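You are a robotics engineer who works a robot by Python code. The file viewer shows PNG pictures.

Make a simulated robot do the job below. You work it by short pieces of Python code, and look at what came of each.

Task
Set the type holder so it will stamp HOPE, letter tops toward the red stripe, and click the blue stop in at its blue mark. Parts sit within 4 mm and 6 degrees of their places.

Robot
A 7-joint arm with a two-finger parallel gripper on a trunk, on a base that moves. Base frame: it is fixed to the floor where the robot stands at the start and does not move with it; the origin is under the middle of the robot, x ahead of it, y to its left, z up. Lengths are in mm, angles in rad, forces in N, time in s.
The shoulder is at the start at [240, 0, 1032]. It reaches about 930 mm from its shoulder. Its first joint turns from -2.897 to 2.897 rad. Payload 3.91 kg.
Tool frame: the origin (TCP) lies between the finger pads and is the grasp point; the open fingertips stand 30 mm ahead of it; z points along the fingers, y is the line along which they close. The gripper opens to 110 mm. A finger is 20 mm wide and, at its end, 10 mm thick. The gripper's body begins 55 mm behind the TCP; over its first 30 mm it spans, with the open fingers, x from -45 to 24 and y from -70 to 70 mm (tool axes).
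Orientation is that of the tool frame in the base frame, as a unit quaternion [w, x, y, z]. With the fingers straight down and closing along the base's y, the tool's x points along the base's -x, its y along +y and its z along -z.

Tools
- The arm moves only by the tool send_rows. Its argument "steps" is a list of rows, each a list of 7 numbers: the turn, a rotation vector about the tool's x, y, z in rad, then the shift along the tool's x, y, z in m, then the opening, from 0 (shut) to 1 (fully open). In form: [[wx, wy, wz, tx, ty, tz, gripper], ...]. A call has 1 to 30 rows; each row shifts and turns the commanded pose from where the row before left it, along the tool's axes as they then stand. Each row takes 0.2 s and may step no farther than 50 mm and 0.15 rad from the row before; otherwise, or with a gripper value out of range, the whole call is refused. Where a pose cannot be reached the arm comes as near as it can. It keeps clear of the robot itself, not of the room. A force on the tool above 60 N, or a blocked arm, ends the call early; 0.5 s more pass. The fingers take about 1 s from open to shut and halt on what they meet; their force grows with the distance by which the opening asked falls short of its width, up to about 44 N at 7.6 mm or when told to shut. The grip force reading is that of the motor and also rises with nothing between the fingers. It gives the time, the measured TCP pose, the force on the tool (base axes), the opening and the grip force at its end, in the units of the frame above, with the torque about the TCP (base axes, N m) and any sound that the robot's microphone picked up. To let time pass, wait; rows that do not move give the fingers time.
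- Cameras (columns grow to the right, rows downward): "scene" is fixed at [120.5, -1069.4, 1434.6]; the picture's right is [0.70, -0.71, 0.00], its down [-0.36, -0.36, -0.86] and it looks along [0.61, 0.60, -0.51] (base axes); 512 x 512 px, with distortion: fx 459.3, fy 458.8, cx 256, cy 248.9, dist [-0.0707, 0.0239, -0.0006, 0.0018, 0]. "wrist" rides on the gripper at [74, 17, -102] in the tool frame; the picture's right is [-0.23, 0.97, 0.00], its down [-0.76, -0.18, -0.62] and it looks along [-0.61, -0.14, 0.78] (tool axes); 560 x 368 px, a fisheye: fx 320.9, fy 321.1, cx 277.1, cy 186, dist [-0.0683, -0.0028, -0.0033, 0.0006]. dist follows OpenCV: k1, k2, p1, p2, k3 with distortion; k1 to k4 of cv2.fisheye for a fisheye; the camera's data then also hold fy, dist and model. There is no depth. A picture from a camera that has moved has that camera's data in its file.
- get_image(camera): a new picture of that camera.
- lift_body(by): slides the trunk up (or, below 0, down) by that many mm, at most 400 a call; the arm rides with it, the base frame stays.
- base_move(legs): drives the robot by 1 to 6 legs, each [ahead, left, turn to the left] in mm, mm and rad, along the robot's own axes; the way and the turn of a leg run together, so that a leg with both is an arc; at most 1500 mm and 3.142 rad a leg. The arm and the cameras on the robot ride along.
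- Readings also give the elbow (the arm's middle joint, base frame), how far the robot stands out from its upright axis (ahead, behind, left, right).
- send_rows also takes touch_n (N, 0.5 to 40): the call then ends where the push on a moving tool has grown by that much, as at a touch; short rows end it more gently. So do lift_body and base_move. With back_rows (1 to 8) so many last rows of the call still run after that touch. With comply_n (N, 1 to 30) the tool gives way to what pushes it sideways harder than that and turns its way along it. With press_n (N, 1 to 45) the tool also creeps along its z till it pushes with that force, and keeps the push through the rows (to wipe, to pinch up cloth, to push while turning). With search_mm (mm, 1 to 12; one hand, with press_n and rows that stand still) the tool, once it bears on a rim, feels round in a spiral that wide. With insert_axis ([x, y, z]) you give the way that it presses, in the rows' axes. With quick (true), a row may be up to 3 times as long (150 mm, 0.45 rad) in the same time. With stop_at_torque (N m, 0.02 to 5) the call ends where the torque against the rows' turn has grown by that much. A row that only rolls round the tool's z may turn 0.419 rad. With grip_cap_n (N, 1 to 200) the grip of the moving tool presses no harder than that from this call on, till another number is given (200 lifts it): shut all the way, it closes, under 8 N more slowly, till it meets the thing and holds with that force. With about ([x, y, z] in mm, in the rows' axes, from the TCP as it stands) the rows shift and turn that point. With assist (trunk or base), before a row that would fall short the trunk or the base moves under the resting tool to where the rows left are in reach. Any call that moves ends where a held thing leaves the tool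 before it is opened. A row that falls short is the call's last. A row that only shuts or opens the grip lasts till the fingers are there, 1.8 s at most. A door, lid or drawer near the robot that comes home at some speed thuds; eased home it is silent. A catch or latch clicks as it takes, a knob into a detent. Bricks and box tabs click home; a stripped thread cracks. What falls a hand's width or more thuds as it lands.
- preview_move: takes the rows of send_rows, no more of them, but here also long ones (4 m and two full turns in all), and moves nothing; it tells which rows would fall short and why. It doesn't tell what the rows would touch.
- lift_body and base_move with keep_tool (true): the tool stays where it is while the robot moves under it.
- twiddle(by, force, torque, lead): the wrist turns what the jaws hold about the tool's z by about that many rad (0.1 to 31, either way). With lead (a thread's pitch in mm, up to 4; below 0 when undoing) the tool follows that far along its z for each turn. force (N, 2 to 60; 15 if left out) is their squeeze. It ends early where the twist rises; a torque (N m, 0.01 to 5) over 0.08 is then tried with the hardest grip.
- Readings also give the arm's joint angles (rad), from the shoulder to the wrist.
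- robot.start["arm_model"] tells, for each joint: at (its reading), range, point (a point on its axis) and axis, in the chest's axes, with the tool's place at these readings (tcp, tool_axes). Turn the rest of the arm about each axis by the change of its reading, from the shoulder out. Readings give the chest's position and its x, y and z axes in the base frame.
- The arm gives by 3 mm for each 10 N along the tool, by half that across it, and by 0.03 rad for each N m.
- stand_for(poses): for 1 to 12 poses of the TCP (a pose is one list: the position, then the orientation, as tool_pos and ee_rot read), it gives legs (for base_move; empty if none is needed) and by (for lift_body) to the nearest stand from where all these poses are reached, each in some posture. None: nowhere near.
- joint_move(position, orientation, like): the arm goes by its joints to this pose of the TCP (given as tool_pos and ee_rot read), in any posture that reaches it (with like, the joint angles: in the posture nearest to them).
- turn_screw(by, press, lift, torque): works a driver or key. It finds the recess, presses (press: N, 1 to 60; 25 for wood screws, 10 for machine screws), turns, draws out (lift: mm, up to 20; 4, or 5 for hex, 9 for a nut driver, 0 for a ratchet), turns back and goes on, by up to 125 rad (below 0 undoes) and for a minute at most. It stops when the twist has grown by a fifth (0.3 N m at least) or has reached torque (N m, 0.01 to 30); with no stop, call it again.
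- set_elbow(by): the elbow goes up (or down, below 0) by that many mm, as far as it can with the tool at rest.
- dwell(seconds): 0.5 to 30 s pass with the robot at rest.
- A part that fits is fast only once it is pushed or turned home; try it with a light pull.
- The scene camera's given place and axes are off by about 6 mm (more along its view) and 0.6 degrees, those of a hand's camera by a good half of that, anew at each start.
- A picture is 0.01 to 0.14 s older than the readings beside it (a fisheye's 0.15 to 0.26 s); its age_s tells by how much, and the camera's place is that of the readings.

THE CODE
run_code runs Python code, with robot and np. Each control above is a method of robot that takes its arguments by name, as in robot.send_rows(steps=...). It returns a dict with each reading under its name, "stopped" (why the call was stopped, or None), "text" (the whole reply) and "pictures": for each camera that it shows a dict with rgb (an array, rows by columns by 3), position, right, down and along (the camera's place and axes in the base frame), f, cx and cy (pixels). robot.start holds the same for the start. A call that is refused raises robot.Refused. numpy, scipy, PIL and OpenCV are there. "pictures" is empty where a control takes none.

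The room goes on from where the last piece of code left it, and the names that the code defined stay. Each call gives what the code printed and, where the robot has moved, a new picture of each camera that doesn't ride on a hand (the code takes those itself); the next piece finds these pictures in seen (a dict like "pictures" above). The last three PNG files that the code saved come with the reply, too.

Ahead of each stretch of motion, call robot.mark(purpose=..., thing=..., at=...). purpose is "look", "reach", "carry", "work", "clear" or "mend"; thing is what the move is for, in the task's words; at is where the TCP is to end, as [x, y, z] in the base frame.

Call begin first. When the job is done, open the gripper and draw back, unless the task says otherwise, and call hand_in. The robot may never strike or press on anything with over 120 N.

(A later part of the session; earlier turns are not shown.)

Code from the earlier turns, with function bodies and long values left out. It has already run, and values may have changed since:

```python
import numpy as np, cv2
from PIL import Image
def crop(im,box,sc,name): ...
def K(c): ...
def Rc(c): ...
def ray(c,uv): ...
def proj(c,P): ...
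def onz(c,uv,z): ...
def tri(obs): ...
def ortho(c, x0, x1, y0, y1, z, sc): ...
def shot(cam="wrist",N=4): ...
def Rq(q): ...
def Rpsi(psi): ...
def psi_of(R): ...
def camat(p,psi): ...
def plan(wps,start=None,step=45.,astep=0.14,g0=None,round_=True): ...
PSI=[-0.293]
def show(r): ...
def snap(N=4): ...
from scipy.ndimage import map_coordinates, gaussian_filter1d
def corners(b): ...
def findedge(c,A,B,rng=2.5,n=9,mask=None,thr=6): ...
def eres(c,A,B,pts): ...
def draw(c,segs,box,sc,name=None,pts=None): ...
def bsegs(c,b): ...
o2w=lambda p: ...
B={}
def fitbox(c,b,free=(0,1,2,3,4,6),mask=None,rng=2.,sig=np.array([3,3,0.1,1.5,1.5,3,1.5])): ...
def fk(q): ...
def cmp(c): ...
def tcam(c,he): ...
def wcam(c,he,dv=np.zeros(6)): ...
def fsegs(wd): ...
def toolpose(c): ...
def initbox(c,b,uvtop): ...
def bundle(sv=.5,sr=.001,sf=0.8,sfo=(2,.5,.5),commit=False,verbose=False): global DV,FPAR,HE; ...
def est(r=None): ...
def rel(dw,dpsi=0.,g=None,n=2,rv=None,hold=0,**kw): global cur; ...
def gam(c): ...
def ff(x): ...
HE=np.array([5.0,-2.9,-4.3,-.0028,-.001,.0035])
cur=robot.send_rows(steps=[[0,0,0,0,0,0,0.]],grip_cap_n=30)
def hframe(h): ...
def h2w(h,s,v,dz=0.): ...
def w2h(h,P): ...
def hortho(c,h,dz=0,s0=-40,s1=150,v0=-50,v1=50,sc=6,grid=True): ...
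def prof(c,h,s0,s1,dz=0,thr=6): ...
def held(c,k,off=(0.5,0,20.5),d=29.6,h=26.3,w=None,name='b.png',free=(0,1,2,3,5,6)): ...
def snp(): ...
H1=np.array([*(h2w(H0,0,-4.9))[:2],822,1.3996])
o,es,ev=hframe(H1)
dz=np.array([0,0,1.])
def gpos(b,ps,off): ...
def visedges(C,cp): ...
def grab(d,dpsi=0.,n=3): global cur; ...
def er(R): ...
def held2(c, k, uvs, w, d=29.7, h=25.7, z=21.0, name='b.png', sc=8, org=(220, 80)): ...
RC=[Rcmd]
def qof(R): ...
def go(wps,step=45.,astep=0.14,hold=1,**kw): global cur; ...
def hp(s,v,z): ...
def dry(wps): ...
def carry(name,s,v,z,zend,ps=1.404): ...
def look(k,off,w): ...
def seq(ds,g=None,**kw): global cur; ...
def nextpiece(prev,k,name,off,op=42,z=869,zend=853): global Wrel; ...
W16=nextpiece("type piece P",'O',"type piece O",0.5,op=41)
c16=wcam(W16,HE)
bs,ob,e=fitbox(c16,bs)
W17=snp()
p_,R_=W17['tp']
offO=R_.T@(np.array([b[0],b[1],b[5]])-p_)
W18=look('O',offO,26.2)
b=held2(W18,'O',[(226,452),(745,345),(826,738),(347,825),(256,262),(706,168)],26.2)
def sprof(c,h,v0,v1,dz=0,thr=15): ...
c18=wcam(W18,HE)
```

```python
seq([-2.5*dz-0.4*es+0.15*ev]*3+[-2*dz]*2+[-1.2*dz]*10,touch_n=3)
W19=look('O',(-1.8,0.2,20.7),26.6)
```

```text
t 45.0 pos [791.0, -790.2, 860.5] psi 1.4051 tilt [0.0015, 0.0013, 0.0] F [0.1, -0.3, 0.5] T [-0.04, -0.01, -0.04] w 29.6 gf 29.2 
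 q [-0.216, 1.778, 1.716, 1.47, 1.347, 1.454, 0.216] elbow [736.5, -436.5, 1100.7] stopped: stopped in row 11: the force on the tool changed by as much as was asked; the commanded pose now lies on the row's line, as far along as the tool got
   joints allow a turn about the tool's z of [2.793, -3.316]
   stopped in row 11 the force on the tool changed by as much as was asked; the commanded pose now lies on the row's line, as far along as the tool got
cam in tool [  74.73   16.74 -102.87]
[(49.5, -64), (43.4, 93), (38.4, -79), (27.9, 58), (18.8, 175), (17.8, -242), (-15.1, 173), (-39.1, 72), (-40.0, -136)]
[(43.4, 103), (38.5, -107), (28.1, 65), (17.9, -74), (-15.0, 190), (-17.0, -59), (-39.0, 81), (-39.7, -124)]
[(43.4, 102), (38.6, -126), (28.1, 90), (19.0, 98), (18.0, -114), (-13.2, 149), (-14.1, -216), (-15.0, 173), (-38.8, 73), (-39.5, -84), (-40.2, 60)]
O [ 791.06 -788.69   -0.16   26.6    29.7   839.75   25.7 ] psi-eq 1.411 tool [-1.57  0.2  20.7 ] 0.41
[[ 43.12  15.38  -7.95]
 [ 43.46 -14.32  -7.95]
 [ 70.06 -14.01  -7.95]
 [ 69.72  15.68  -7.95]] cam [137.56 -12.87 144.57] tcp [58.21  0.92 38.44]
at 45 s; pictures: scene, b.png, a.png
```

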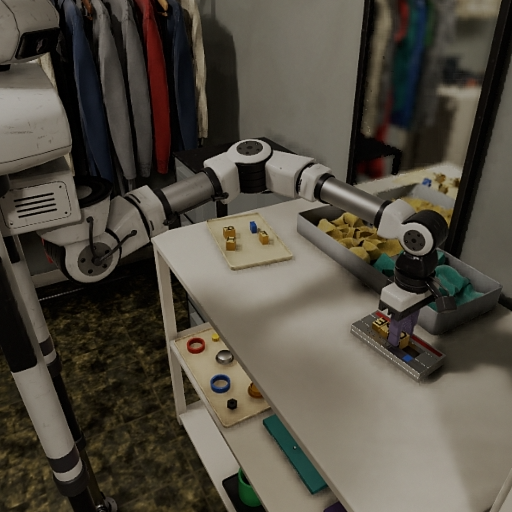

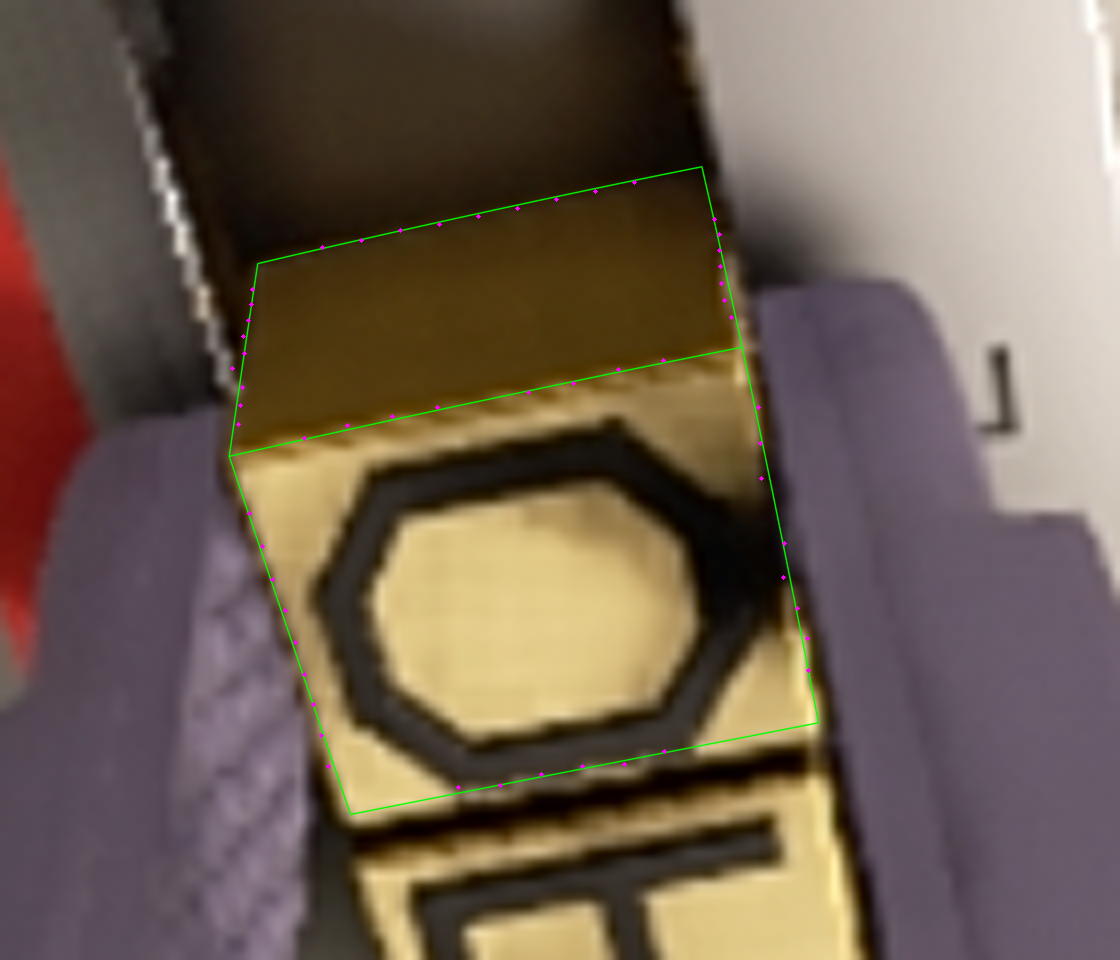

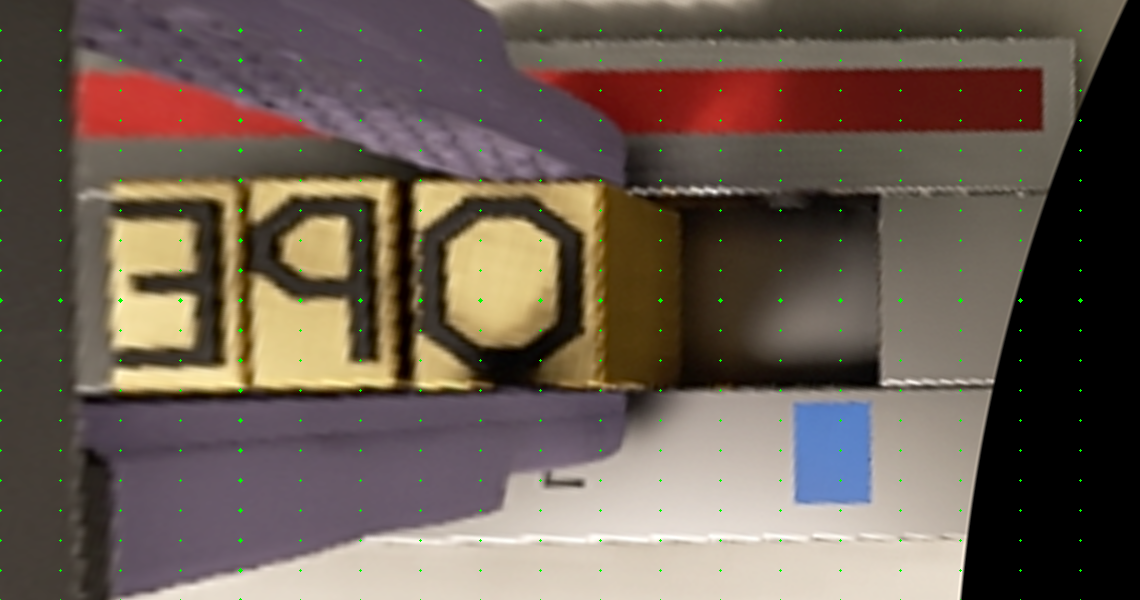

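```python
seq([-0.8*es+0.3*dz]*2+[-0.8*es]*4,touch_n=3)
W20=look('O',(-1.8,0.2,20.7),26.6)
c20=wcam(W20,HE);print(sprof(c20,H1,-28,-20,dz=5.5));print(sprof(c20,H1,-11.5,-9,dz=18.5,thr=40))
```

```text
t 47.0 pos [791.6, -787.9, 861.7] psi 1.4051 tilt [0.0015, 0.0013, 0.0] F [-0.6, -0.9, -1.5] T [-0.06, 0.03, 0.03] w 29.6 gf 29.0 
 q [-0.225, 1.78, 1.712, 1.477, 1.346, 1.454, 0.218] elbow [740.6, -432.3, 1103.1] stopped: stopped in row 6: the force on the tool changed by as much as was asked; the commanded pose now lies on the row's line, as far along as the tool got
   joints allow a turn about the tool's z of [2.793, -3.316]
   stopped in row 6 the force on the tool changed by as much as was asked; the commanded pose now lies on the row's line, as far along as the tool got
cam in tool [  73.18   15.98 -101.37]
[(49.6, -59), (43.2, 94), (38.2, -78), (27.7, 59), (18.6, 108), (17.6, -163), (-15.1, 193), (-39.0, 76), (-39.9, -140)]
[(43.3, 102), (38.4, -98), (27.8, 60), (-15.1, 166), (-39.0, 69), (-39.8, -110)]
[(43.2, 105), (38.4, -115), (27.9, 75), (18.7, 112), (17.9, -182), (-13.3, 60), (-14.0, -59), (-15.0, 186), (-38.9, 73), (-39.6, -75)]
O [ 792.08 -785.91   -0.17   26.6    29.7   840.65   25.7 ] psi-eq 1.401 tool [-1.59  0.23 20.7 ] 0.49
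[[ 40.35  16.04  -7.05]
 [ 40.4  -13.66  -7.05]
 [ 67.   -13.61  -7.05]
 [ 66.95  16.09  -7.05]] cam [134.52 -12.34 145.56] tcp [55.3   1.48 39.35]
[(-23.6, -29), (-19.4, 15), (54.2, -23), (55.5, 19), (60.3, 26), (63.1, 42), (94.5, -116), (106.8, 98), (120.8, -166)]
[(-10.1, 58), (0.4, -51), (14.1, -40), (16.2, 228), (17.4, -149), (19.2, 149), (33.3, -160), (35.9, -42), (37.4, 142), (38.8, -105), (39.8, 125), (45.7, -107), (57.9, 54), (58.8, 41), (65.9, -71), (67.1, -64), (78.3, -40), (110.7, 209), (124.8, -245)]
at 47 s; pictures: scene, b.png, a.png
```

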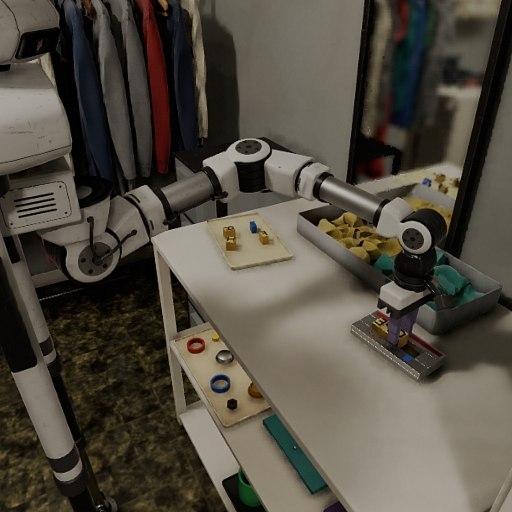

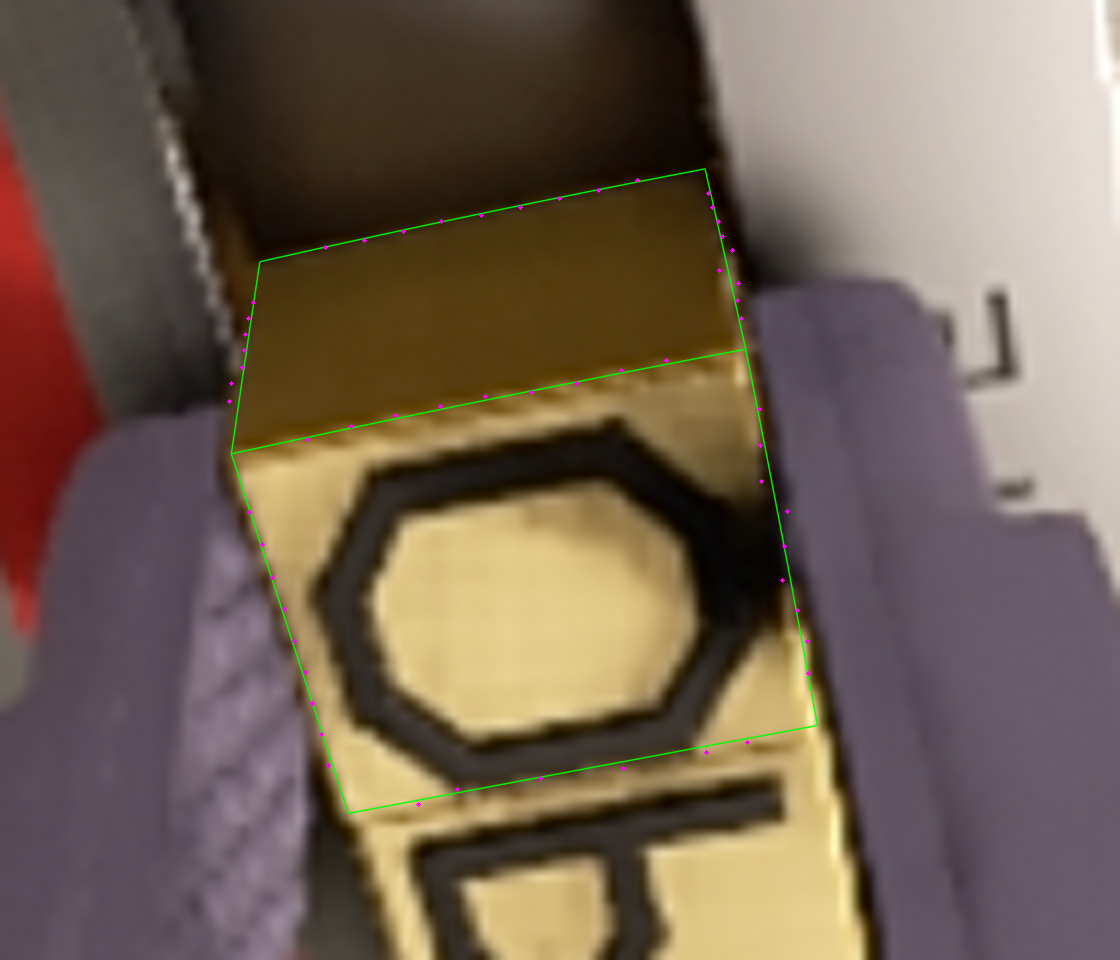

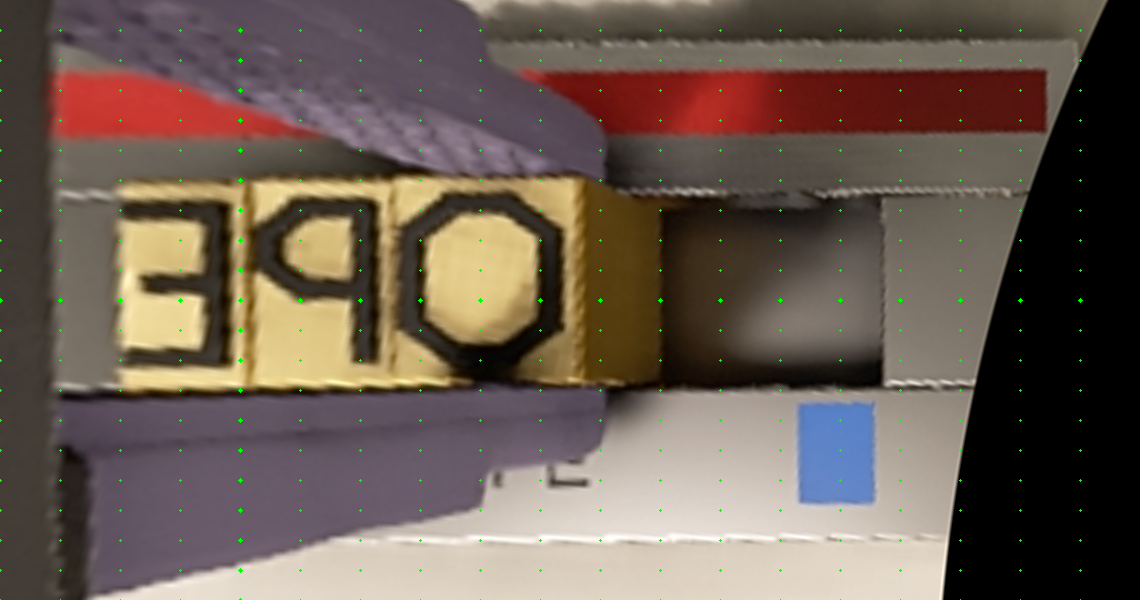

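```python
B['H'][:2]+=[0.5,2]
W21=nextpiece("type piece O",'H',"type piece H",1.0,op=44)
Image.fromarray(hortho(gam(wcam(Wrel,HE)),H1)).save('a.png')
b=held(W21,'H',off=(-1,0.5,38),d=29.7,h=25.7)
```

```text
t 47.7 pos [791.7, -787.9, 861.8] psi 1.4051 tilt [0.0015, 0.0013, 0.0] F [0.0, -0.1, -0.2] T [0.02, -0.02, 0.0] w 44.7 gf 0.1 
 q [-0.225, 1.78, 1.712, 1.477, 1.346, 1.454, 0.218] elbow [738.9, -430.8, 1102.4] stopped: None
   mean force [-0.31, -0.5, -0.71]
   joints allow a turn about the tool's z of [2.793, -3.316]
cam in tool [  73.17   15.88 -101.37]
t 51.2 pos [826.6, -269.6, 869.5] psi 2.2680 tilt [-0.0027, -0.001, -0.0] F [-1.0, 0.4, 0.3] T [0.0, 0.01, -0.01] w 44.7 gf 0.2 
 q [-1.525, 1.85, 1.641, 1.99, 1.339, 1.395, 0.143] elbow [538.9, -58.3, 1131.8] stopped: None
   joints allow a turn about the tool's z of [2.793, -1.396]
landing err [ 0.87  1.01 -0.15]
cam in tool [  73.56   17.26 -102.09]
H [ 824.85 -267.77    0.69   22.22   29.7   828.8    32.52] psi-eq 2.264 tool [-2.18  0.07 40.31] 0.35
at 51 s; pictures: scene, c.png, a.png, b.png
```

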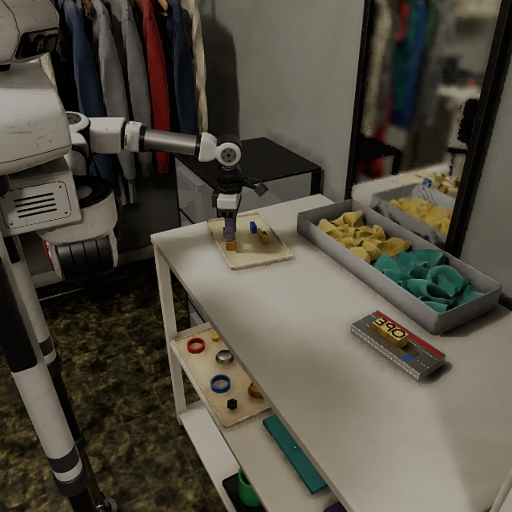

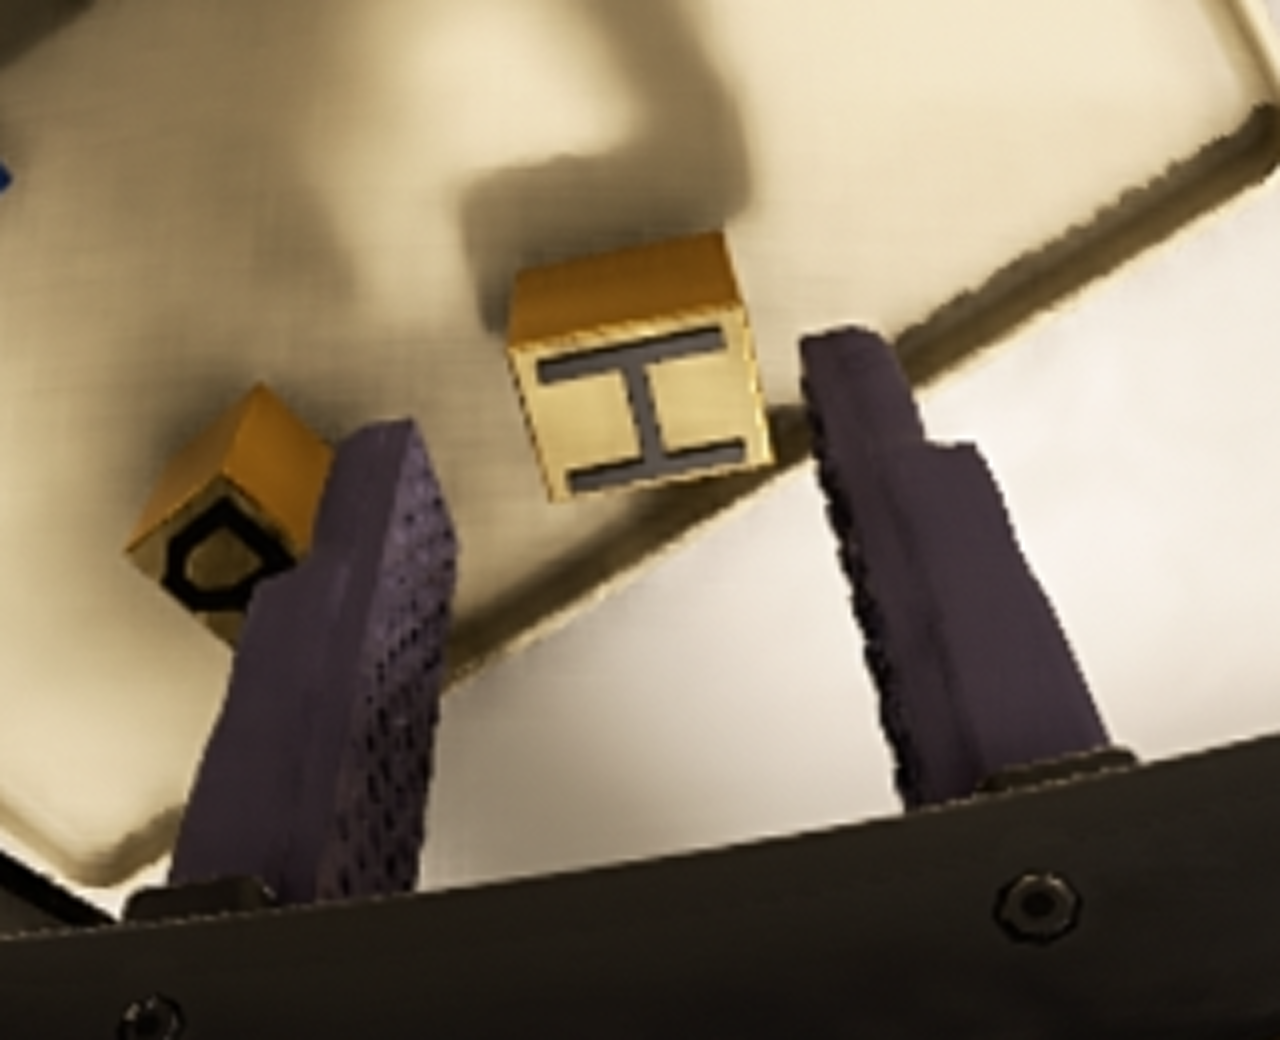

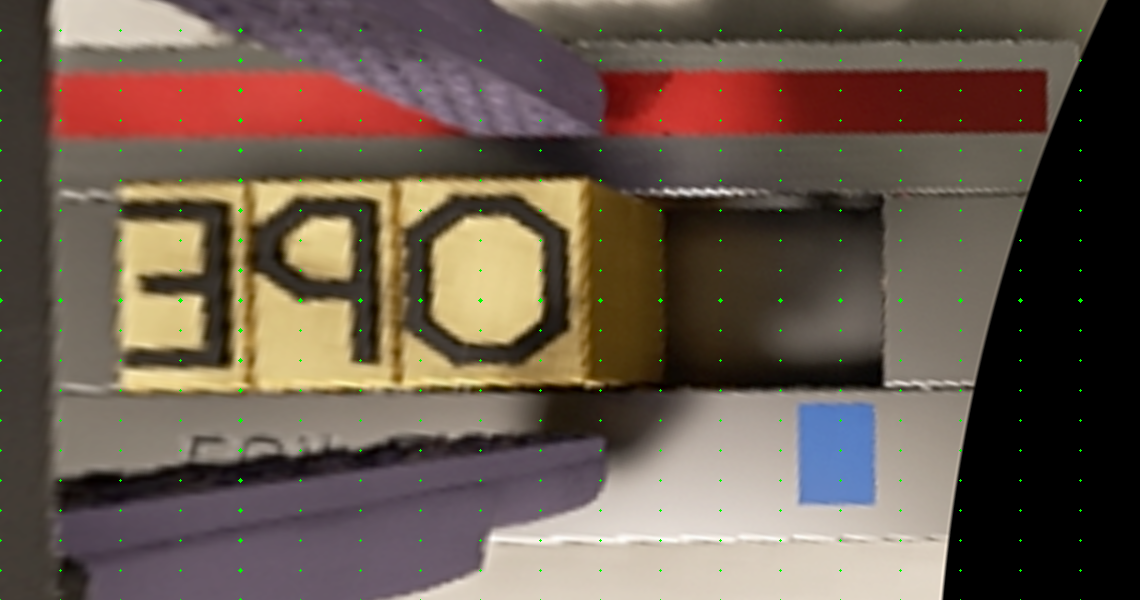

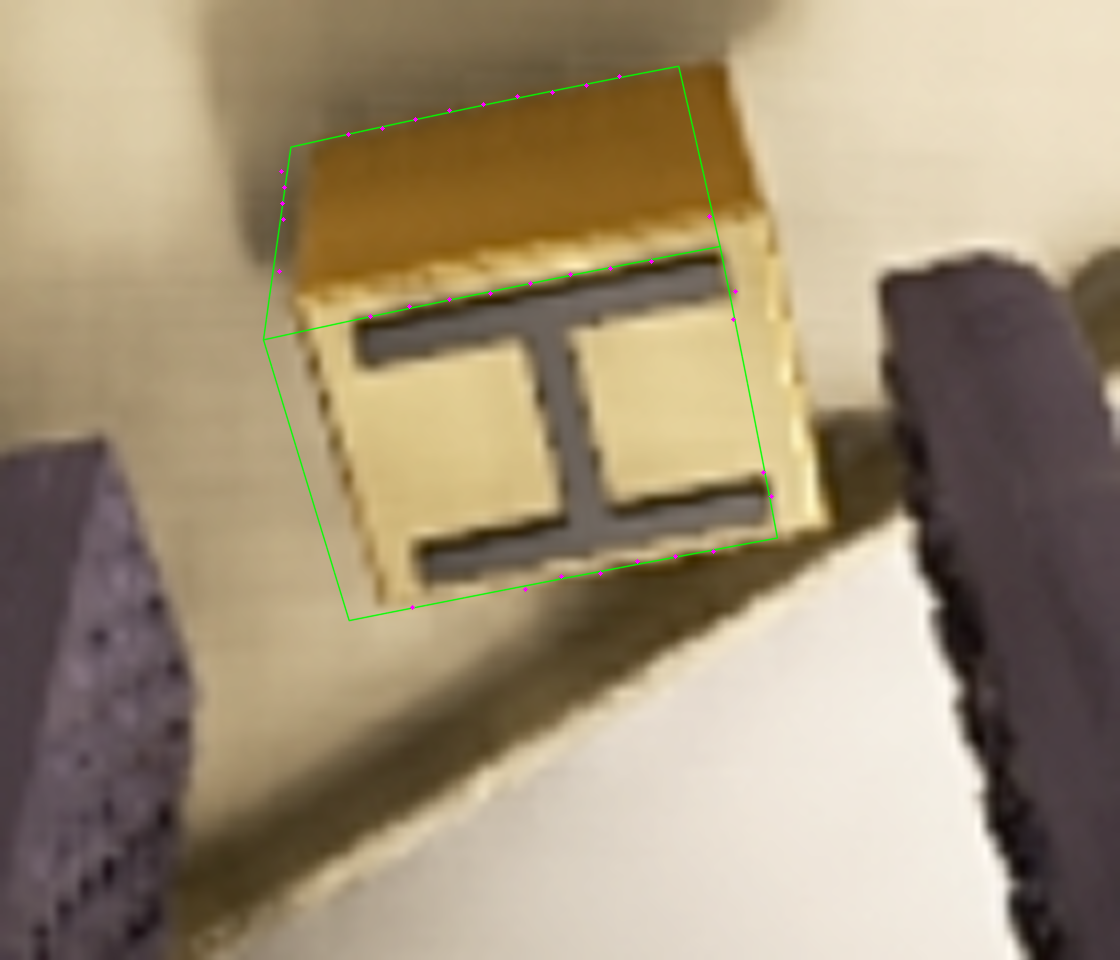

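```python
b=held2(W21,'H',[(290,300),(772,203),(832,526),(380,612),(315,142),(725,58)],23.8,z=38,name='c.png')
p_,R_=W21['tp']; off=R_.T@(np.array([b[0],b[1],b[5]])-p_)
assert abs(off[0])<4 and abs(off[1])<5 and 35<off[2]<41.5
grab(RC[0].apply([off[0]+1,off[1]-0.3,off[2]-21.5]),dpsi=float(np.clip(b[2]+np.pi/2-PSI[0],-.02,.02)))
assert 28.5<cur['grip_width']<30.5
carry("type piece H",83.5,0.9,876,862)
W22=look('H',(-1,0.3,21.3),23.9)
```

```text
corners [ 1.67  3.52 35.34] [ 0.3 -0.2 -0.4 -0.  -0.4  0.4  0.6  0.2 -0.4 -0.2  0.3 -0.2]
H [ 824.84 -272.59    0.69   23.77   29.7   833.47   25.62] psi-eq 2.263 tool [ 1.5   3.18 35.65] 0.38
t 53.2 pos [824.6, -274.2, 854.3] psi 2.2590 tilt [-0.0018, 0.0009, -0.0] F [-0.1, -0.3, 0.6] T [-0.01, -0.01, 0.0] w 29.2 gf 26.2 
 q [-1.515, 1.833, 1.669, 2.0, 1.367, 1.374, 0.134] elbow [541.4, -57.8, 1122.1] stopped: None
   mean force [0.1, 0.27, -0.09]
   joints allow a turn about the tool's z of [2.793, -1.745]
t 57.1 pos [786.1, -816.2, 877.5] psi 1.4051 tilt [0.0, 0.0, 0.0] F [0.3, -0.2, -2.3] T [-0.05, 0.05, -0.01] w 29.2 gf 26.3 
 q [-0.152, 1.772, 1.679, 1.396, 1.354, 1.501, 0.215] elbow [736.6, -459.1, 1099.5] stopped: None
   joints allow a turn about the tool's z of [2.793, -3.316]
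landing err [-0.2  -0.    0.97]
cam in tool [  73.73   16.47 -100.8 ]
[(50.4, -59), (43.2, 89), (38.1, -70), (17.9, -57), (-13.3, 119), (-14.2, -145), (-15.2, 155), (-39.0, 88), (-39.9, -118)]
[(43.3, 78), (38.3, -77), (27.9, 64), (-13.3, 230), (-14.2, -278), (-15.3, 97), (-38.8, 92), (-39.7, -81)]
[(43.4, 55), (18.8, 83), (18.0, -153), (-13.2, 172), (-14.1, -272), (-15.0, 123), (-38.8, 70)]
H [ 786.53 -814.42   -0.13   23.9    29.7   855.5    25.7 ] psi-eq 1.438 tool [-1.05  0.3  21.3 ] 0.58
[[ 70.21  14.99   7.8 ]
 [ 71.35 -14.69   7.8 ]
 [ 95.23 -13.78   7.8 ]
 [ 94.09  15.9    7.8 ]] cam [162.89 -13.12 161.06] tcp [83.78  0.89 54.8 ]
at 57 s; pictures: scene, c.png, b.png, a.png
```

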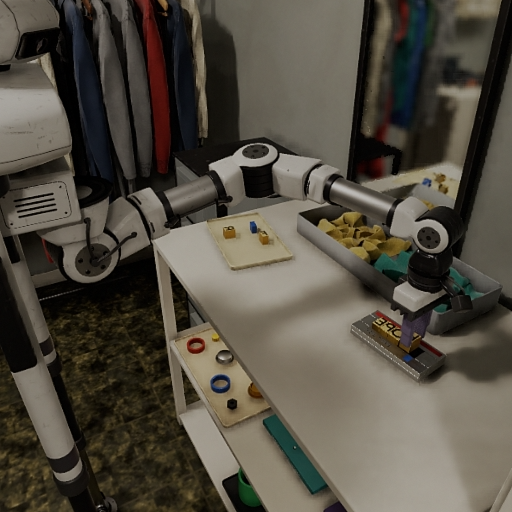

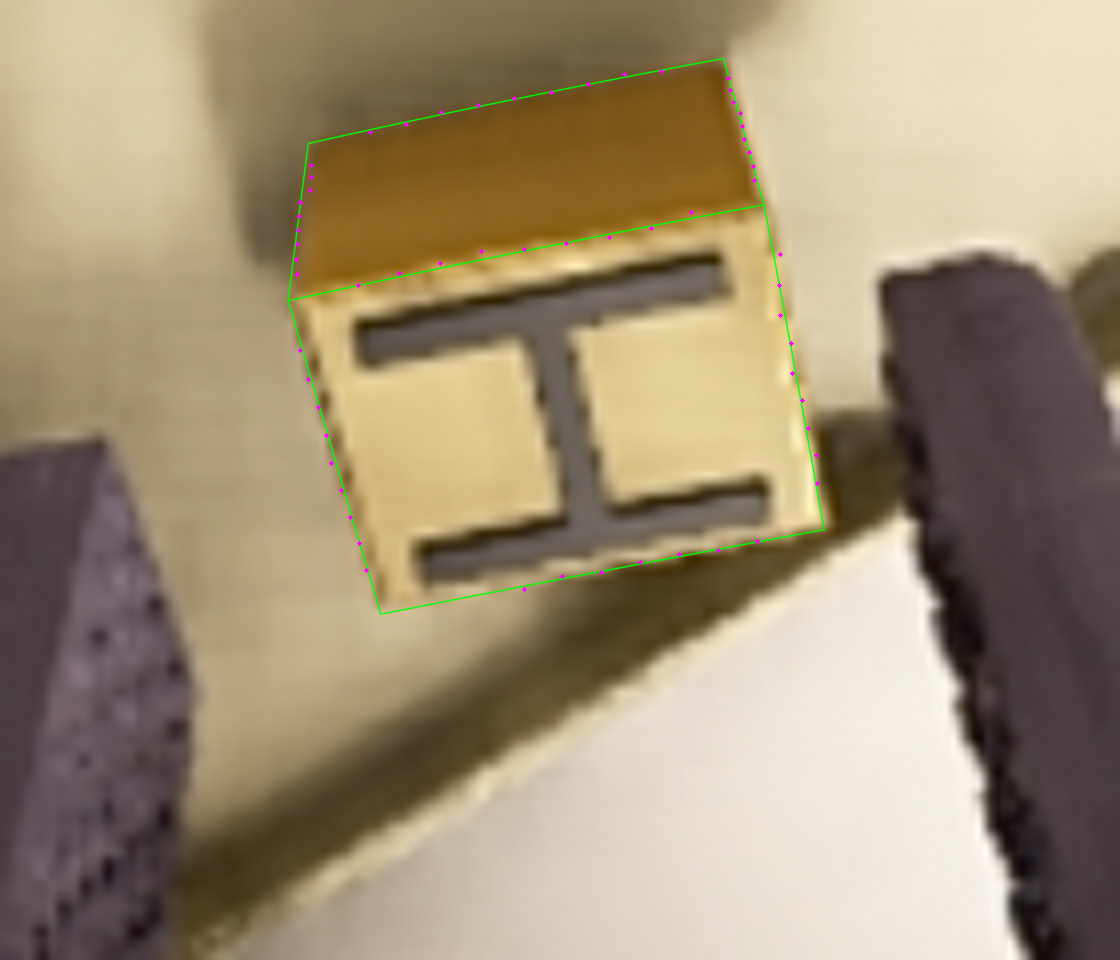

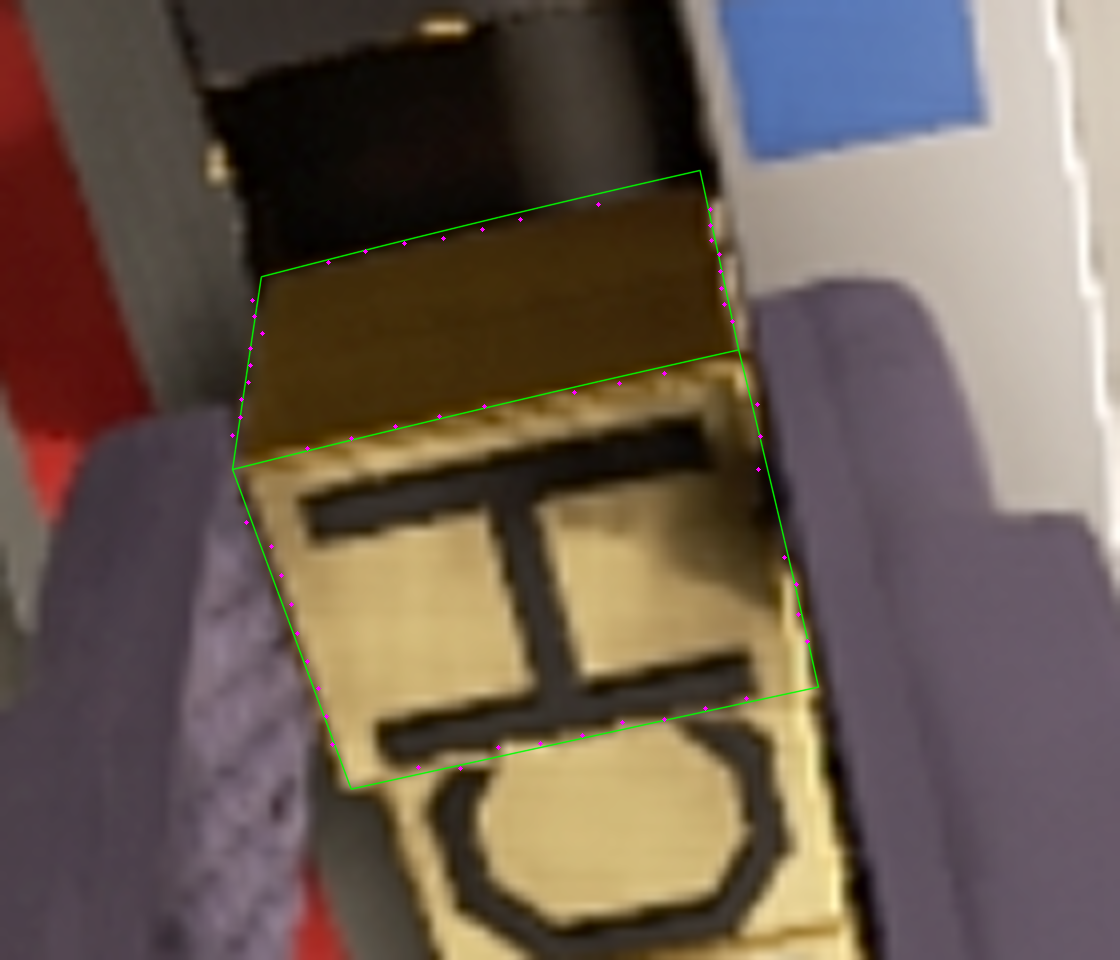

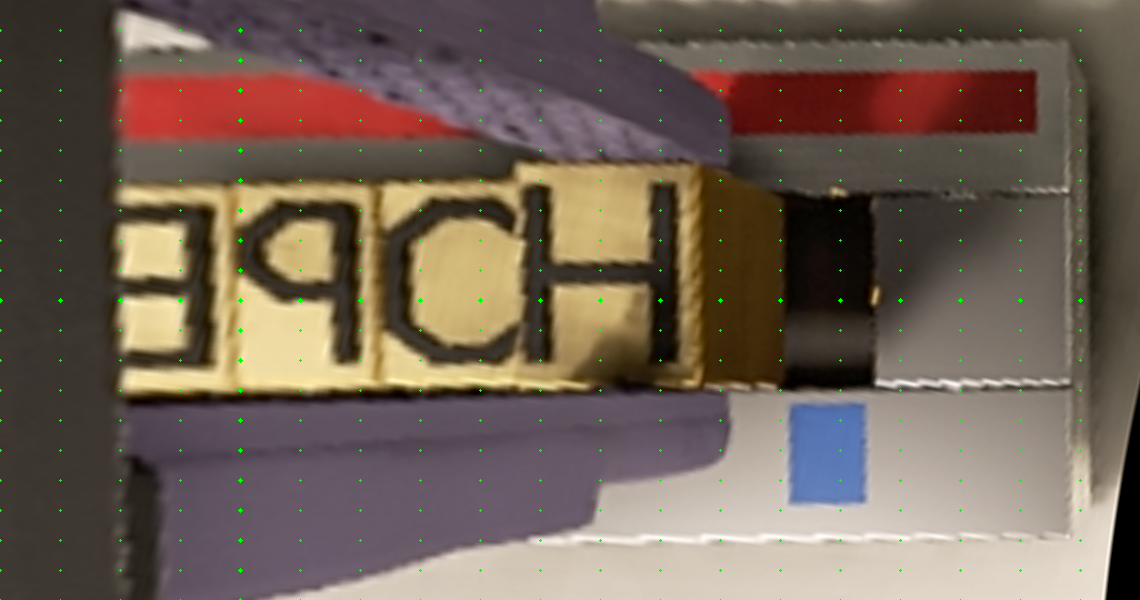

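```python
seq([-2*dz-0.5*es+0.08*ev]*4+[-1.2*dz]*10,touch_n=3)
c=snp(); cc=wcam(c,HE); pr=prof(cc,H1,112,128,thr=50); print(pr)
hi=min(pr,key=lambda x:abs(x[0]-43) if x[1]>0 else 99)[0]; lo=min(pr,key=lambda x:abs(x[0]+40) if x[1]<0 else 99)[0]
dist=w2h(H1,cc['position'])[2]*80.5/(hi-lo); print('camera above holder',dist)
if dist<143.5 and cur['stopped']:
    seq([-0.8*es+0.2*dz]*2+[-0.8*es]*4,touch_n=3)
W23=look('H',(-1,0.3,21.3),23.9)
c23=wcam(W23,HE);print(sprof(c23,H1,-28,-20,dz=5.5));print(sprof(c23,H1,-11.5,-9,dz=5.5,thr=40))
```

```text
t 60.0 pos [787.0, -813.2, 864.1] psi 1.4051 tilt [0.0, 0.0, 0.0] F [0.2, 0.2, -0.6] T [-0.02, 0.04, 0.03] w 29.2 gf 26.0 
 q [-0.157, 1.754, 1.693, 1.403, 1.368, 1.482, 0.215] elbow [736.3, -456.5, 1095.8] stopped: stopped in row 12: the force on the tool changed by as much as was asked; the commanded pose now lies on the row's line, as far along as the tool got
   joints allow a turn about the tool's z of [2.793, -3.316]
   stopped in row 12 the force on the tool changed by as much as was asked; the commanded pose now lies on the row's line, as far along as the tool got
cam in tool [  74.6    15.61 -101.6 ]
[(44.0, 76), (39.2, -88), (28.5, 69), (-12.8, 241), (-13.7, -335), (-14.7, 150), (-38.5, 78), (-39.3, -91)]
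camera above holder 142.75845957931293
t 61.2 pos [786.8, -813.1, 864.4] psi 1.4051 tilt [-0.0013, 0.0015, -0.0] F [-0.9, -1.1, -1.7] T [-0.06, 0.02, 0.01] w 29.2 gf 26.4 
 q [-0.157, 1.754, 1.693, 1.407, 1.368, 1.482, 0.215] elbow [735.2, -453.8, 1091.4] stopped: stopped in row 4: the force on the tool changed by as much as was asked; the commanded pose now lies on the row's line, as far along as the tool got
   joints allow a turn about the tool's z of [2.793, -3.316]
   stopped in row 4 the force on the tool changed by as much as was asked; the commanded pose now lies on the row's line, as far along as the tool got
cam in tool [  74.64   15.66 -101.47]
[(49.7, -65), (43.3, 70), (38.4, -79), (27.9, 51), (18.8, 115), (17.8, -172), (-13.4, 81), (-14.2, -105), (-15.2, 173), (-39.1, 84), (-39.9, -129)]
[(43.4, 82), (38.6, -84), (27.9, 65), (18.4, -54), (-13.3, 242), (-14.2, -361), (-15.2, 163), (-39.0, 83), (-39.7, -101)]
[(43.4, 79), (38.6, -68), (28.0, 50), (18.9, 81), (18.1, -124), (-13.3, 214), (-14.1, -323), (-15.0, 142), (-38.9, 54), (-40.2, 60)]
H [ 786.93 -811.86   -0.16   23.9    29.7   842.11   25.7 ] psi-eq 1.412 tool [-1.29  0.49 21.3 ] 0.5
[[ 68.    15.26  -5.59]
 [ 68.36 -14.44  -5.59]
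 [ 92.26 -14.15  -5.59]
 [ 91.9   15.55  -5.59]] cam [160.42 -12.92 147.76] tcp [81.41  1.07 41.41]
[(-1.6, 17), (0.4, -27), (88.3, 47), (94.3, -107), (106.6, 124), (138.4, -16), (139.0, 27), (140.3, 35), (141.3, -28), (142.5, -124), (144.5, 17), (145.8, 17), (146.8, -112)]
[(0.1, 162), (2.7, -97), (4.2, 102), (19.0, -98), (23.9, 117), (26.0, -139), (27.6, 94), (34.3, -89), (47.6, 84), (48.6, 50), (56.4, -79), (58.8, -65), (62.6, 75), (68.2, -42), (81.2, 94), (83.3, -47), (84.4, -71), (108.2, 190), (138.9, 52), (139.7, -117), (142.4, -60), (149.7, -90)]
at 61 s; pictures: scene, b.png, a.png
```

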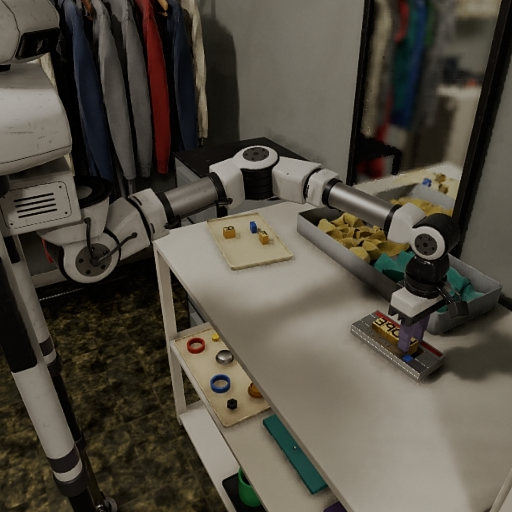

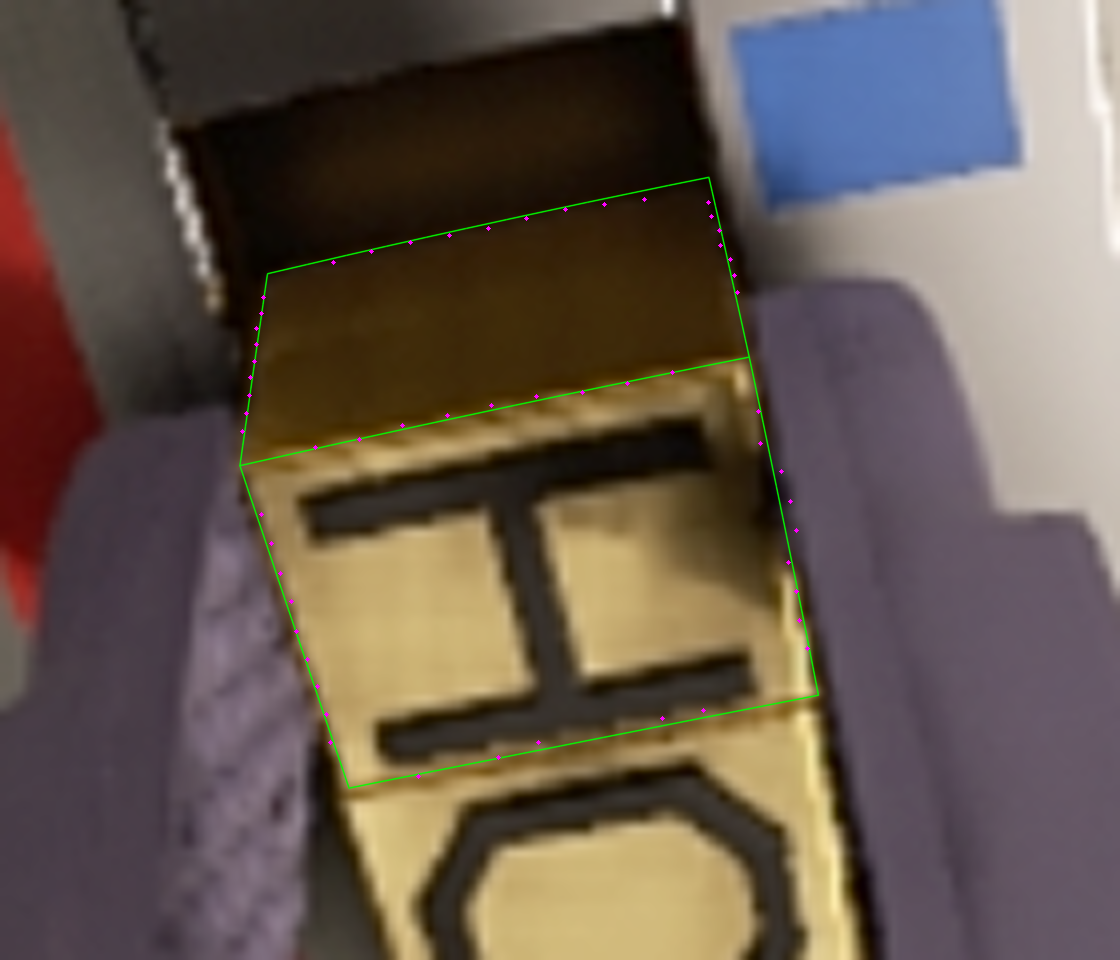

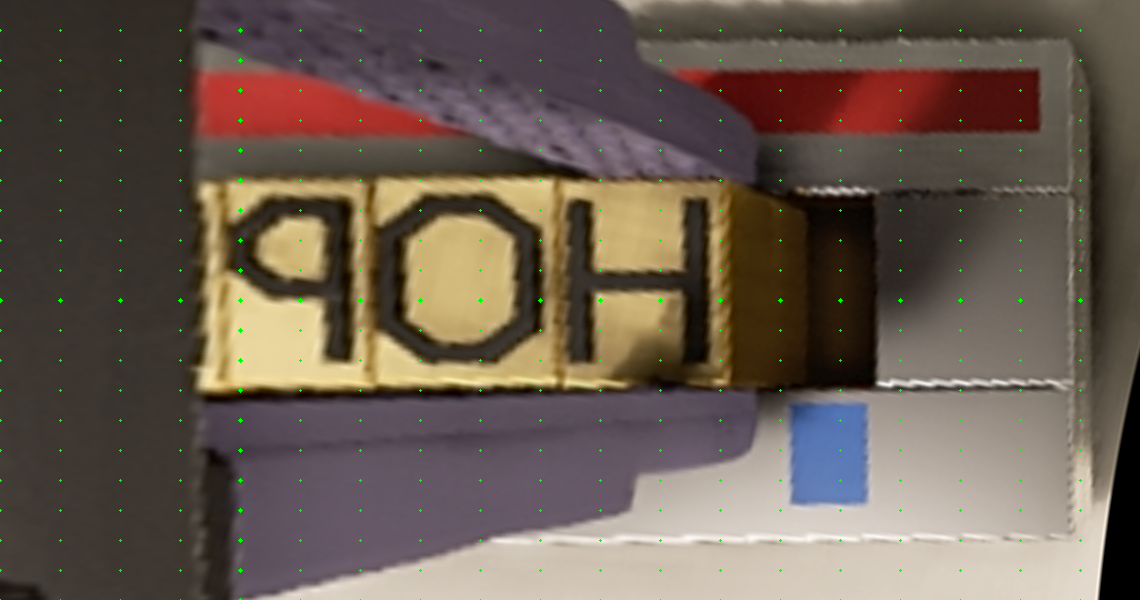

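```python
B['S'][:3]=[933.3,-243.5,1.028]
W24=nextpiece("type piece H",'S',"blue stop",4.3,op=44,z=868,zend=852)
Image.fromarray(hortho(gam(wcam(Wrel,HE)),H1)).save('a.png'); WrelH=Wrel
crop(gam(W24)['rgb'],(220,80,360,200),8,'b.png')
```

```text
t 62.0 pos [786.9, -813.1, 864.5] psi 1.4051 tilt [-0.0013, 0.0015, -0.0] F [-0.3, -0.6, -0.4] T [-0.02, -0.03, -0.02] w 44.5 gf 0.0 
 q [-0.157, 1.754, 1.693, 1.405, 1.368, 1.482, 0.215] elbow [736.1, -457.5, 1094.4] stopped: None
   mean force [0.04, -0.17, -0.9]
   joints allow a turn about the tool's z of [2.793, -3.316]
cam in tool [  74.65   15.76 -101.57]
t 65.7 pos [938.4, -246.3, 867.4] psi 2.6070 tilt [0.0019, -0.0005, -0.0] F [-0.8, 0.1, 0.2] T [-0.06, 0.02, -0.03] w 44.5 gf 0.1 
 q [-1.286, 1.805, 1.707, 1.548, 1.333, 1.443, 0.01] elbow [611.9, -94.1, 1108.9] stopped: None
   joints allow a turn about the tool's z of [2.967, -3.142]
landing err [ 1.17  0.4  -0.45]
cam in tool [  74.14   17.93 -101.67]
at 66 s; pictures: scene, c.png, a.png, b.png
```

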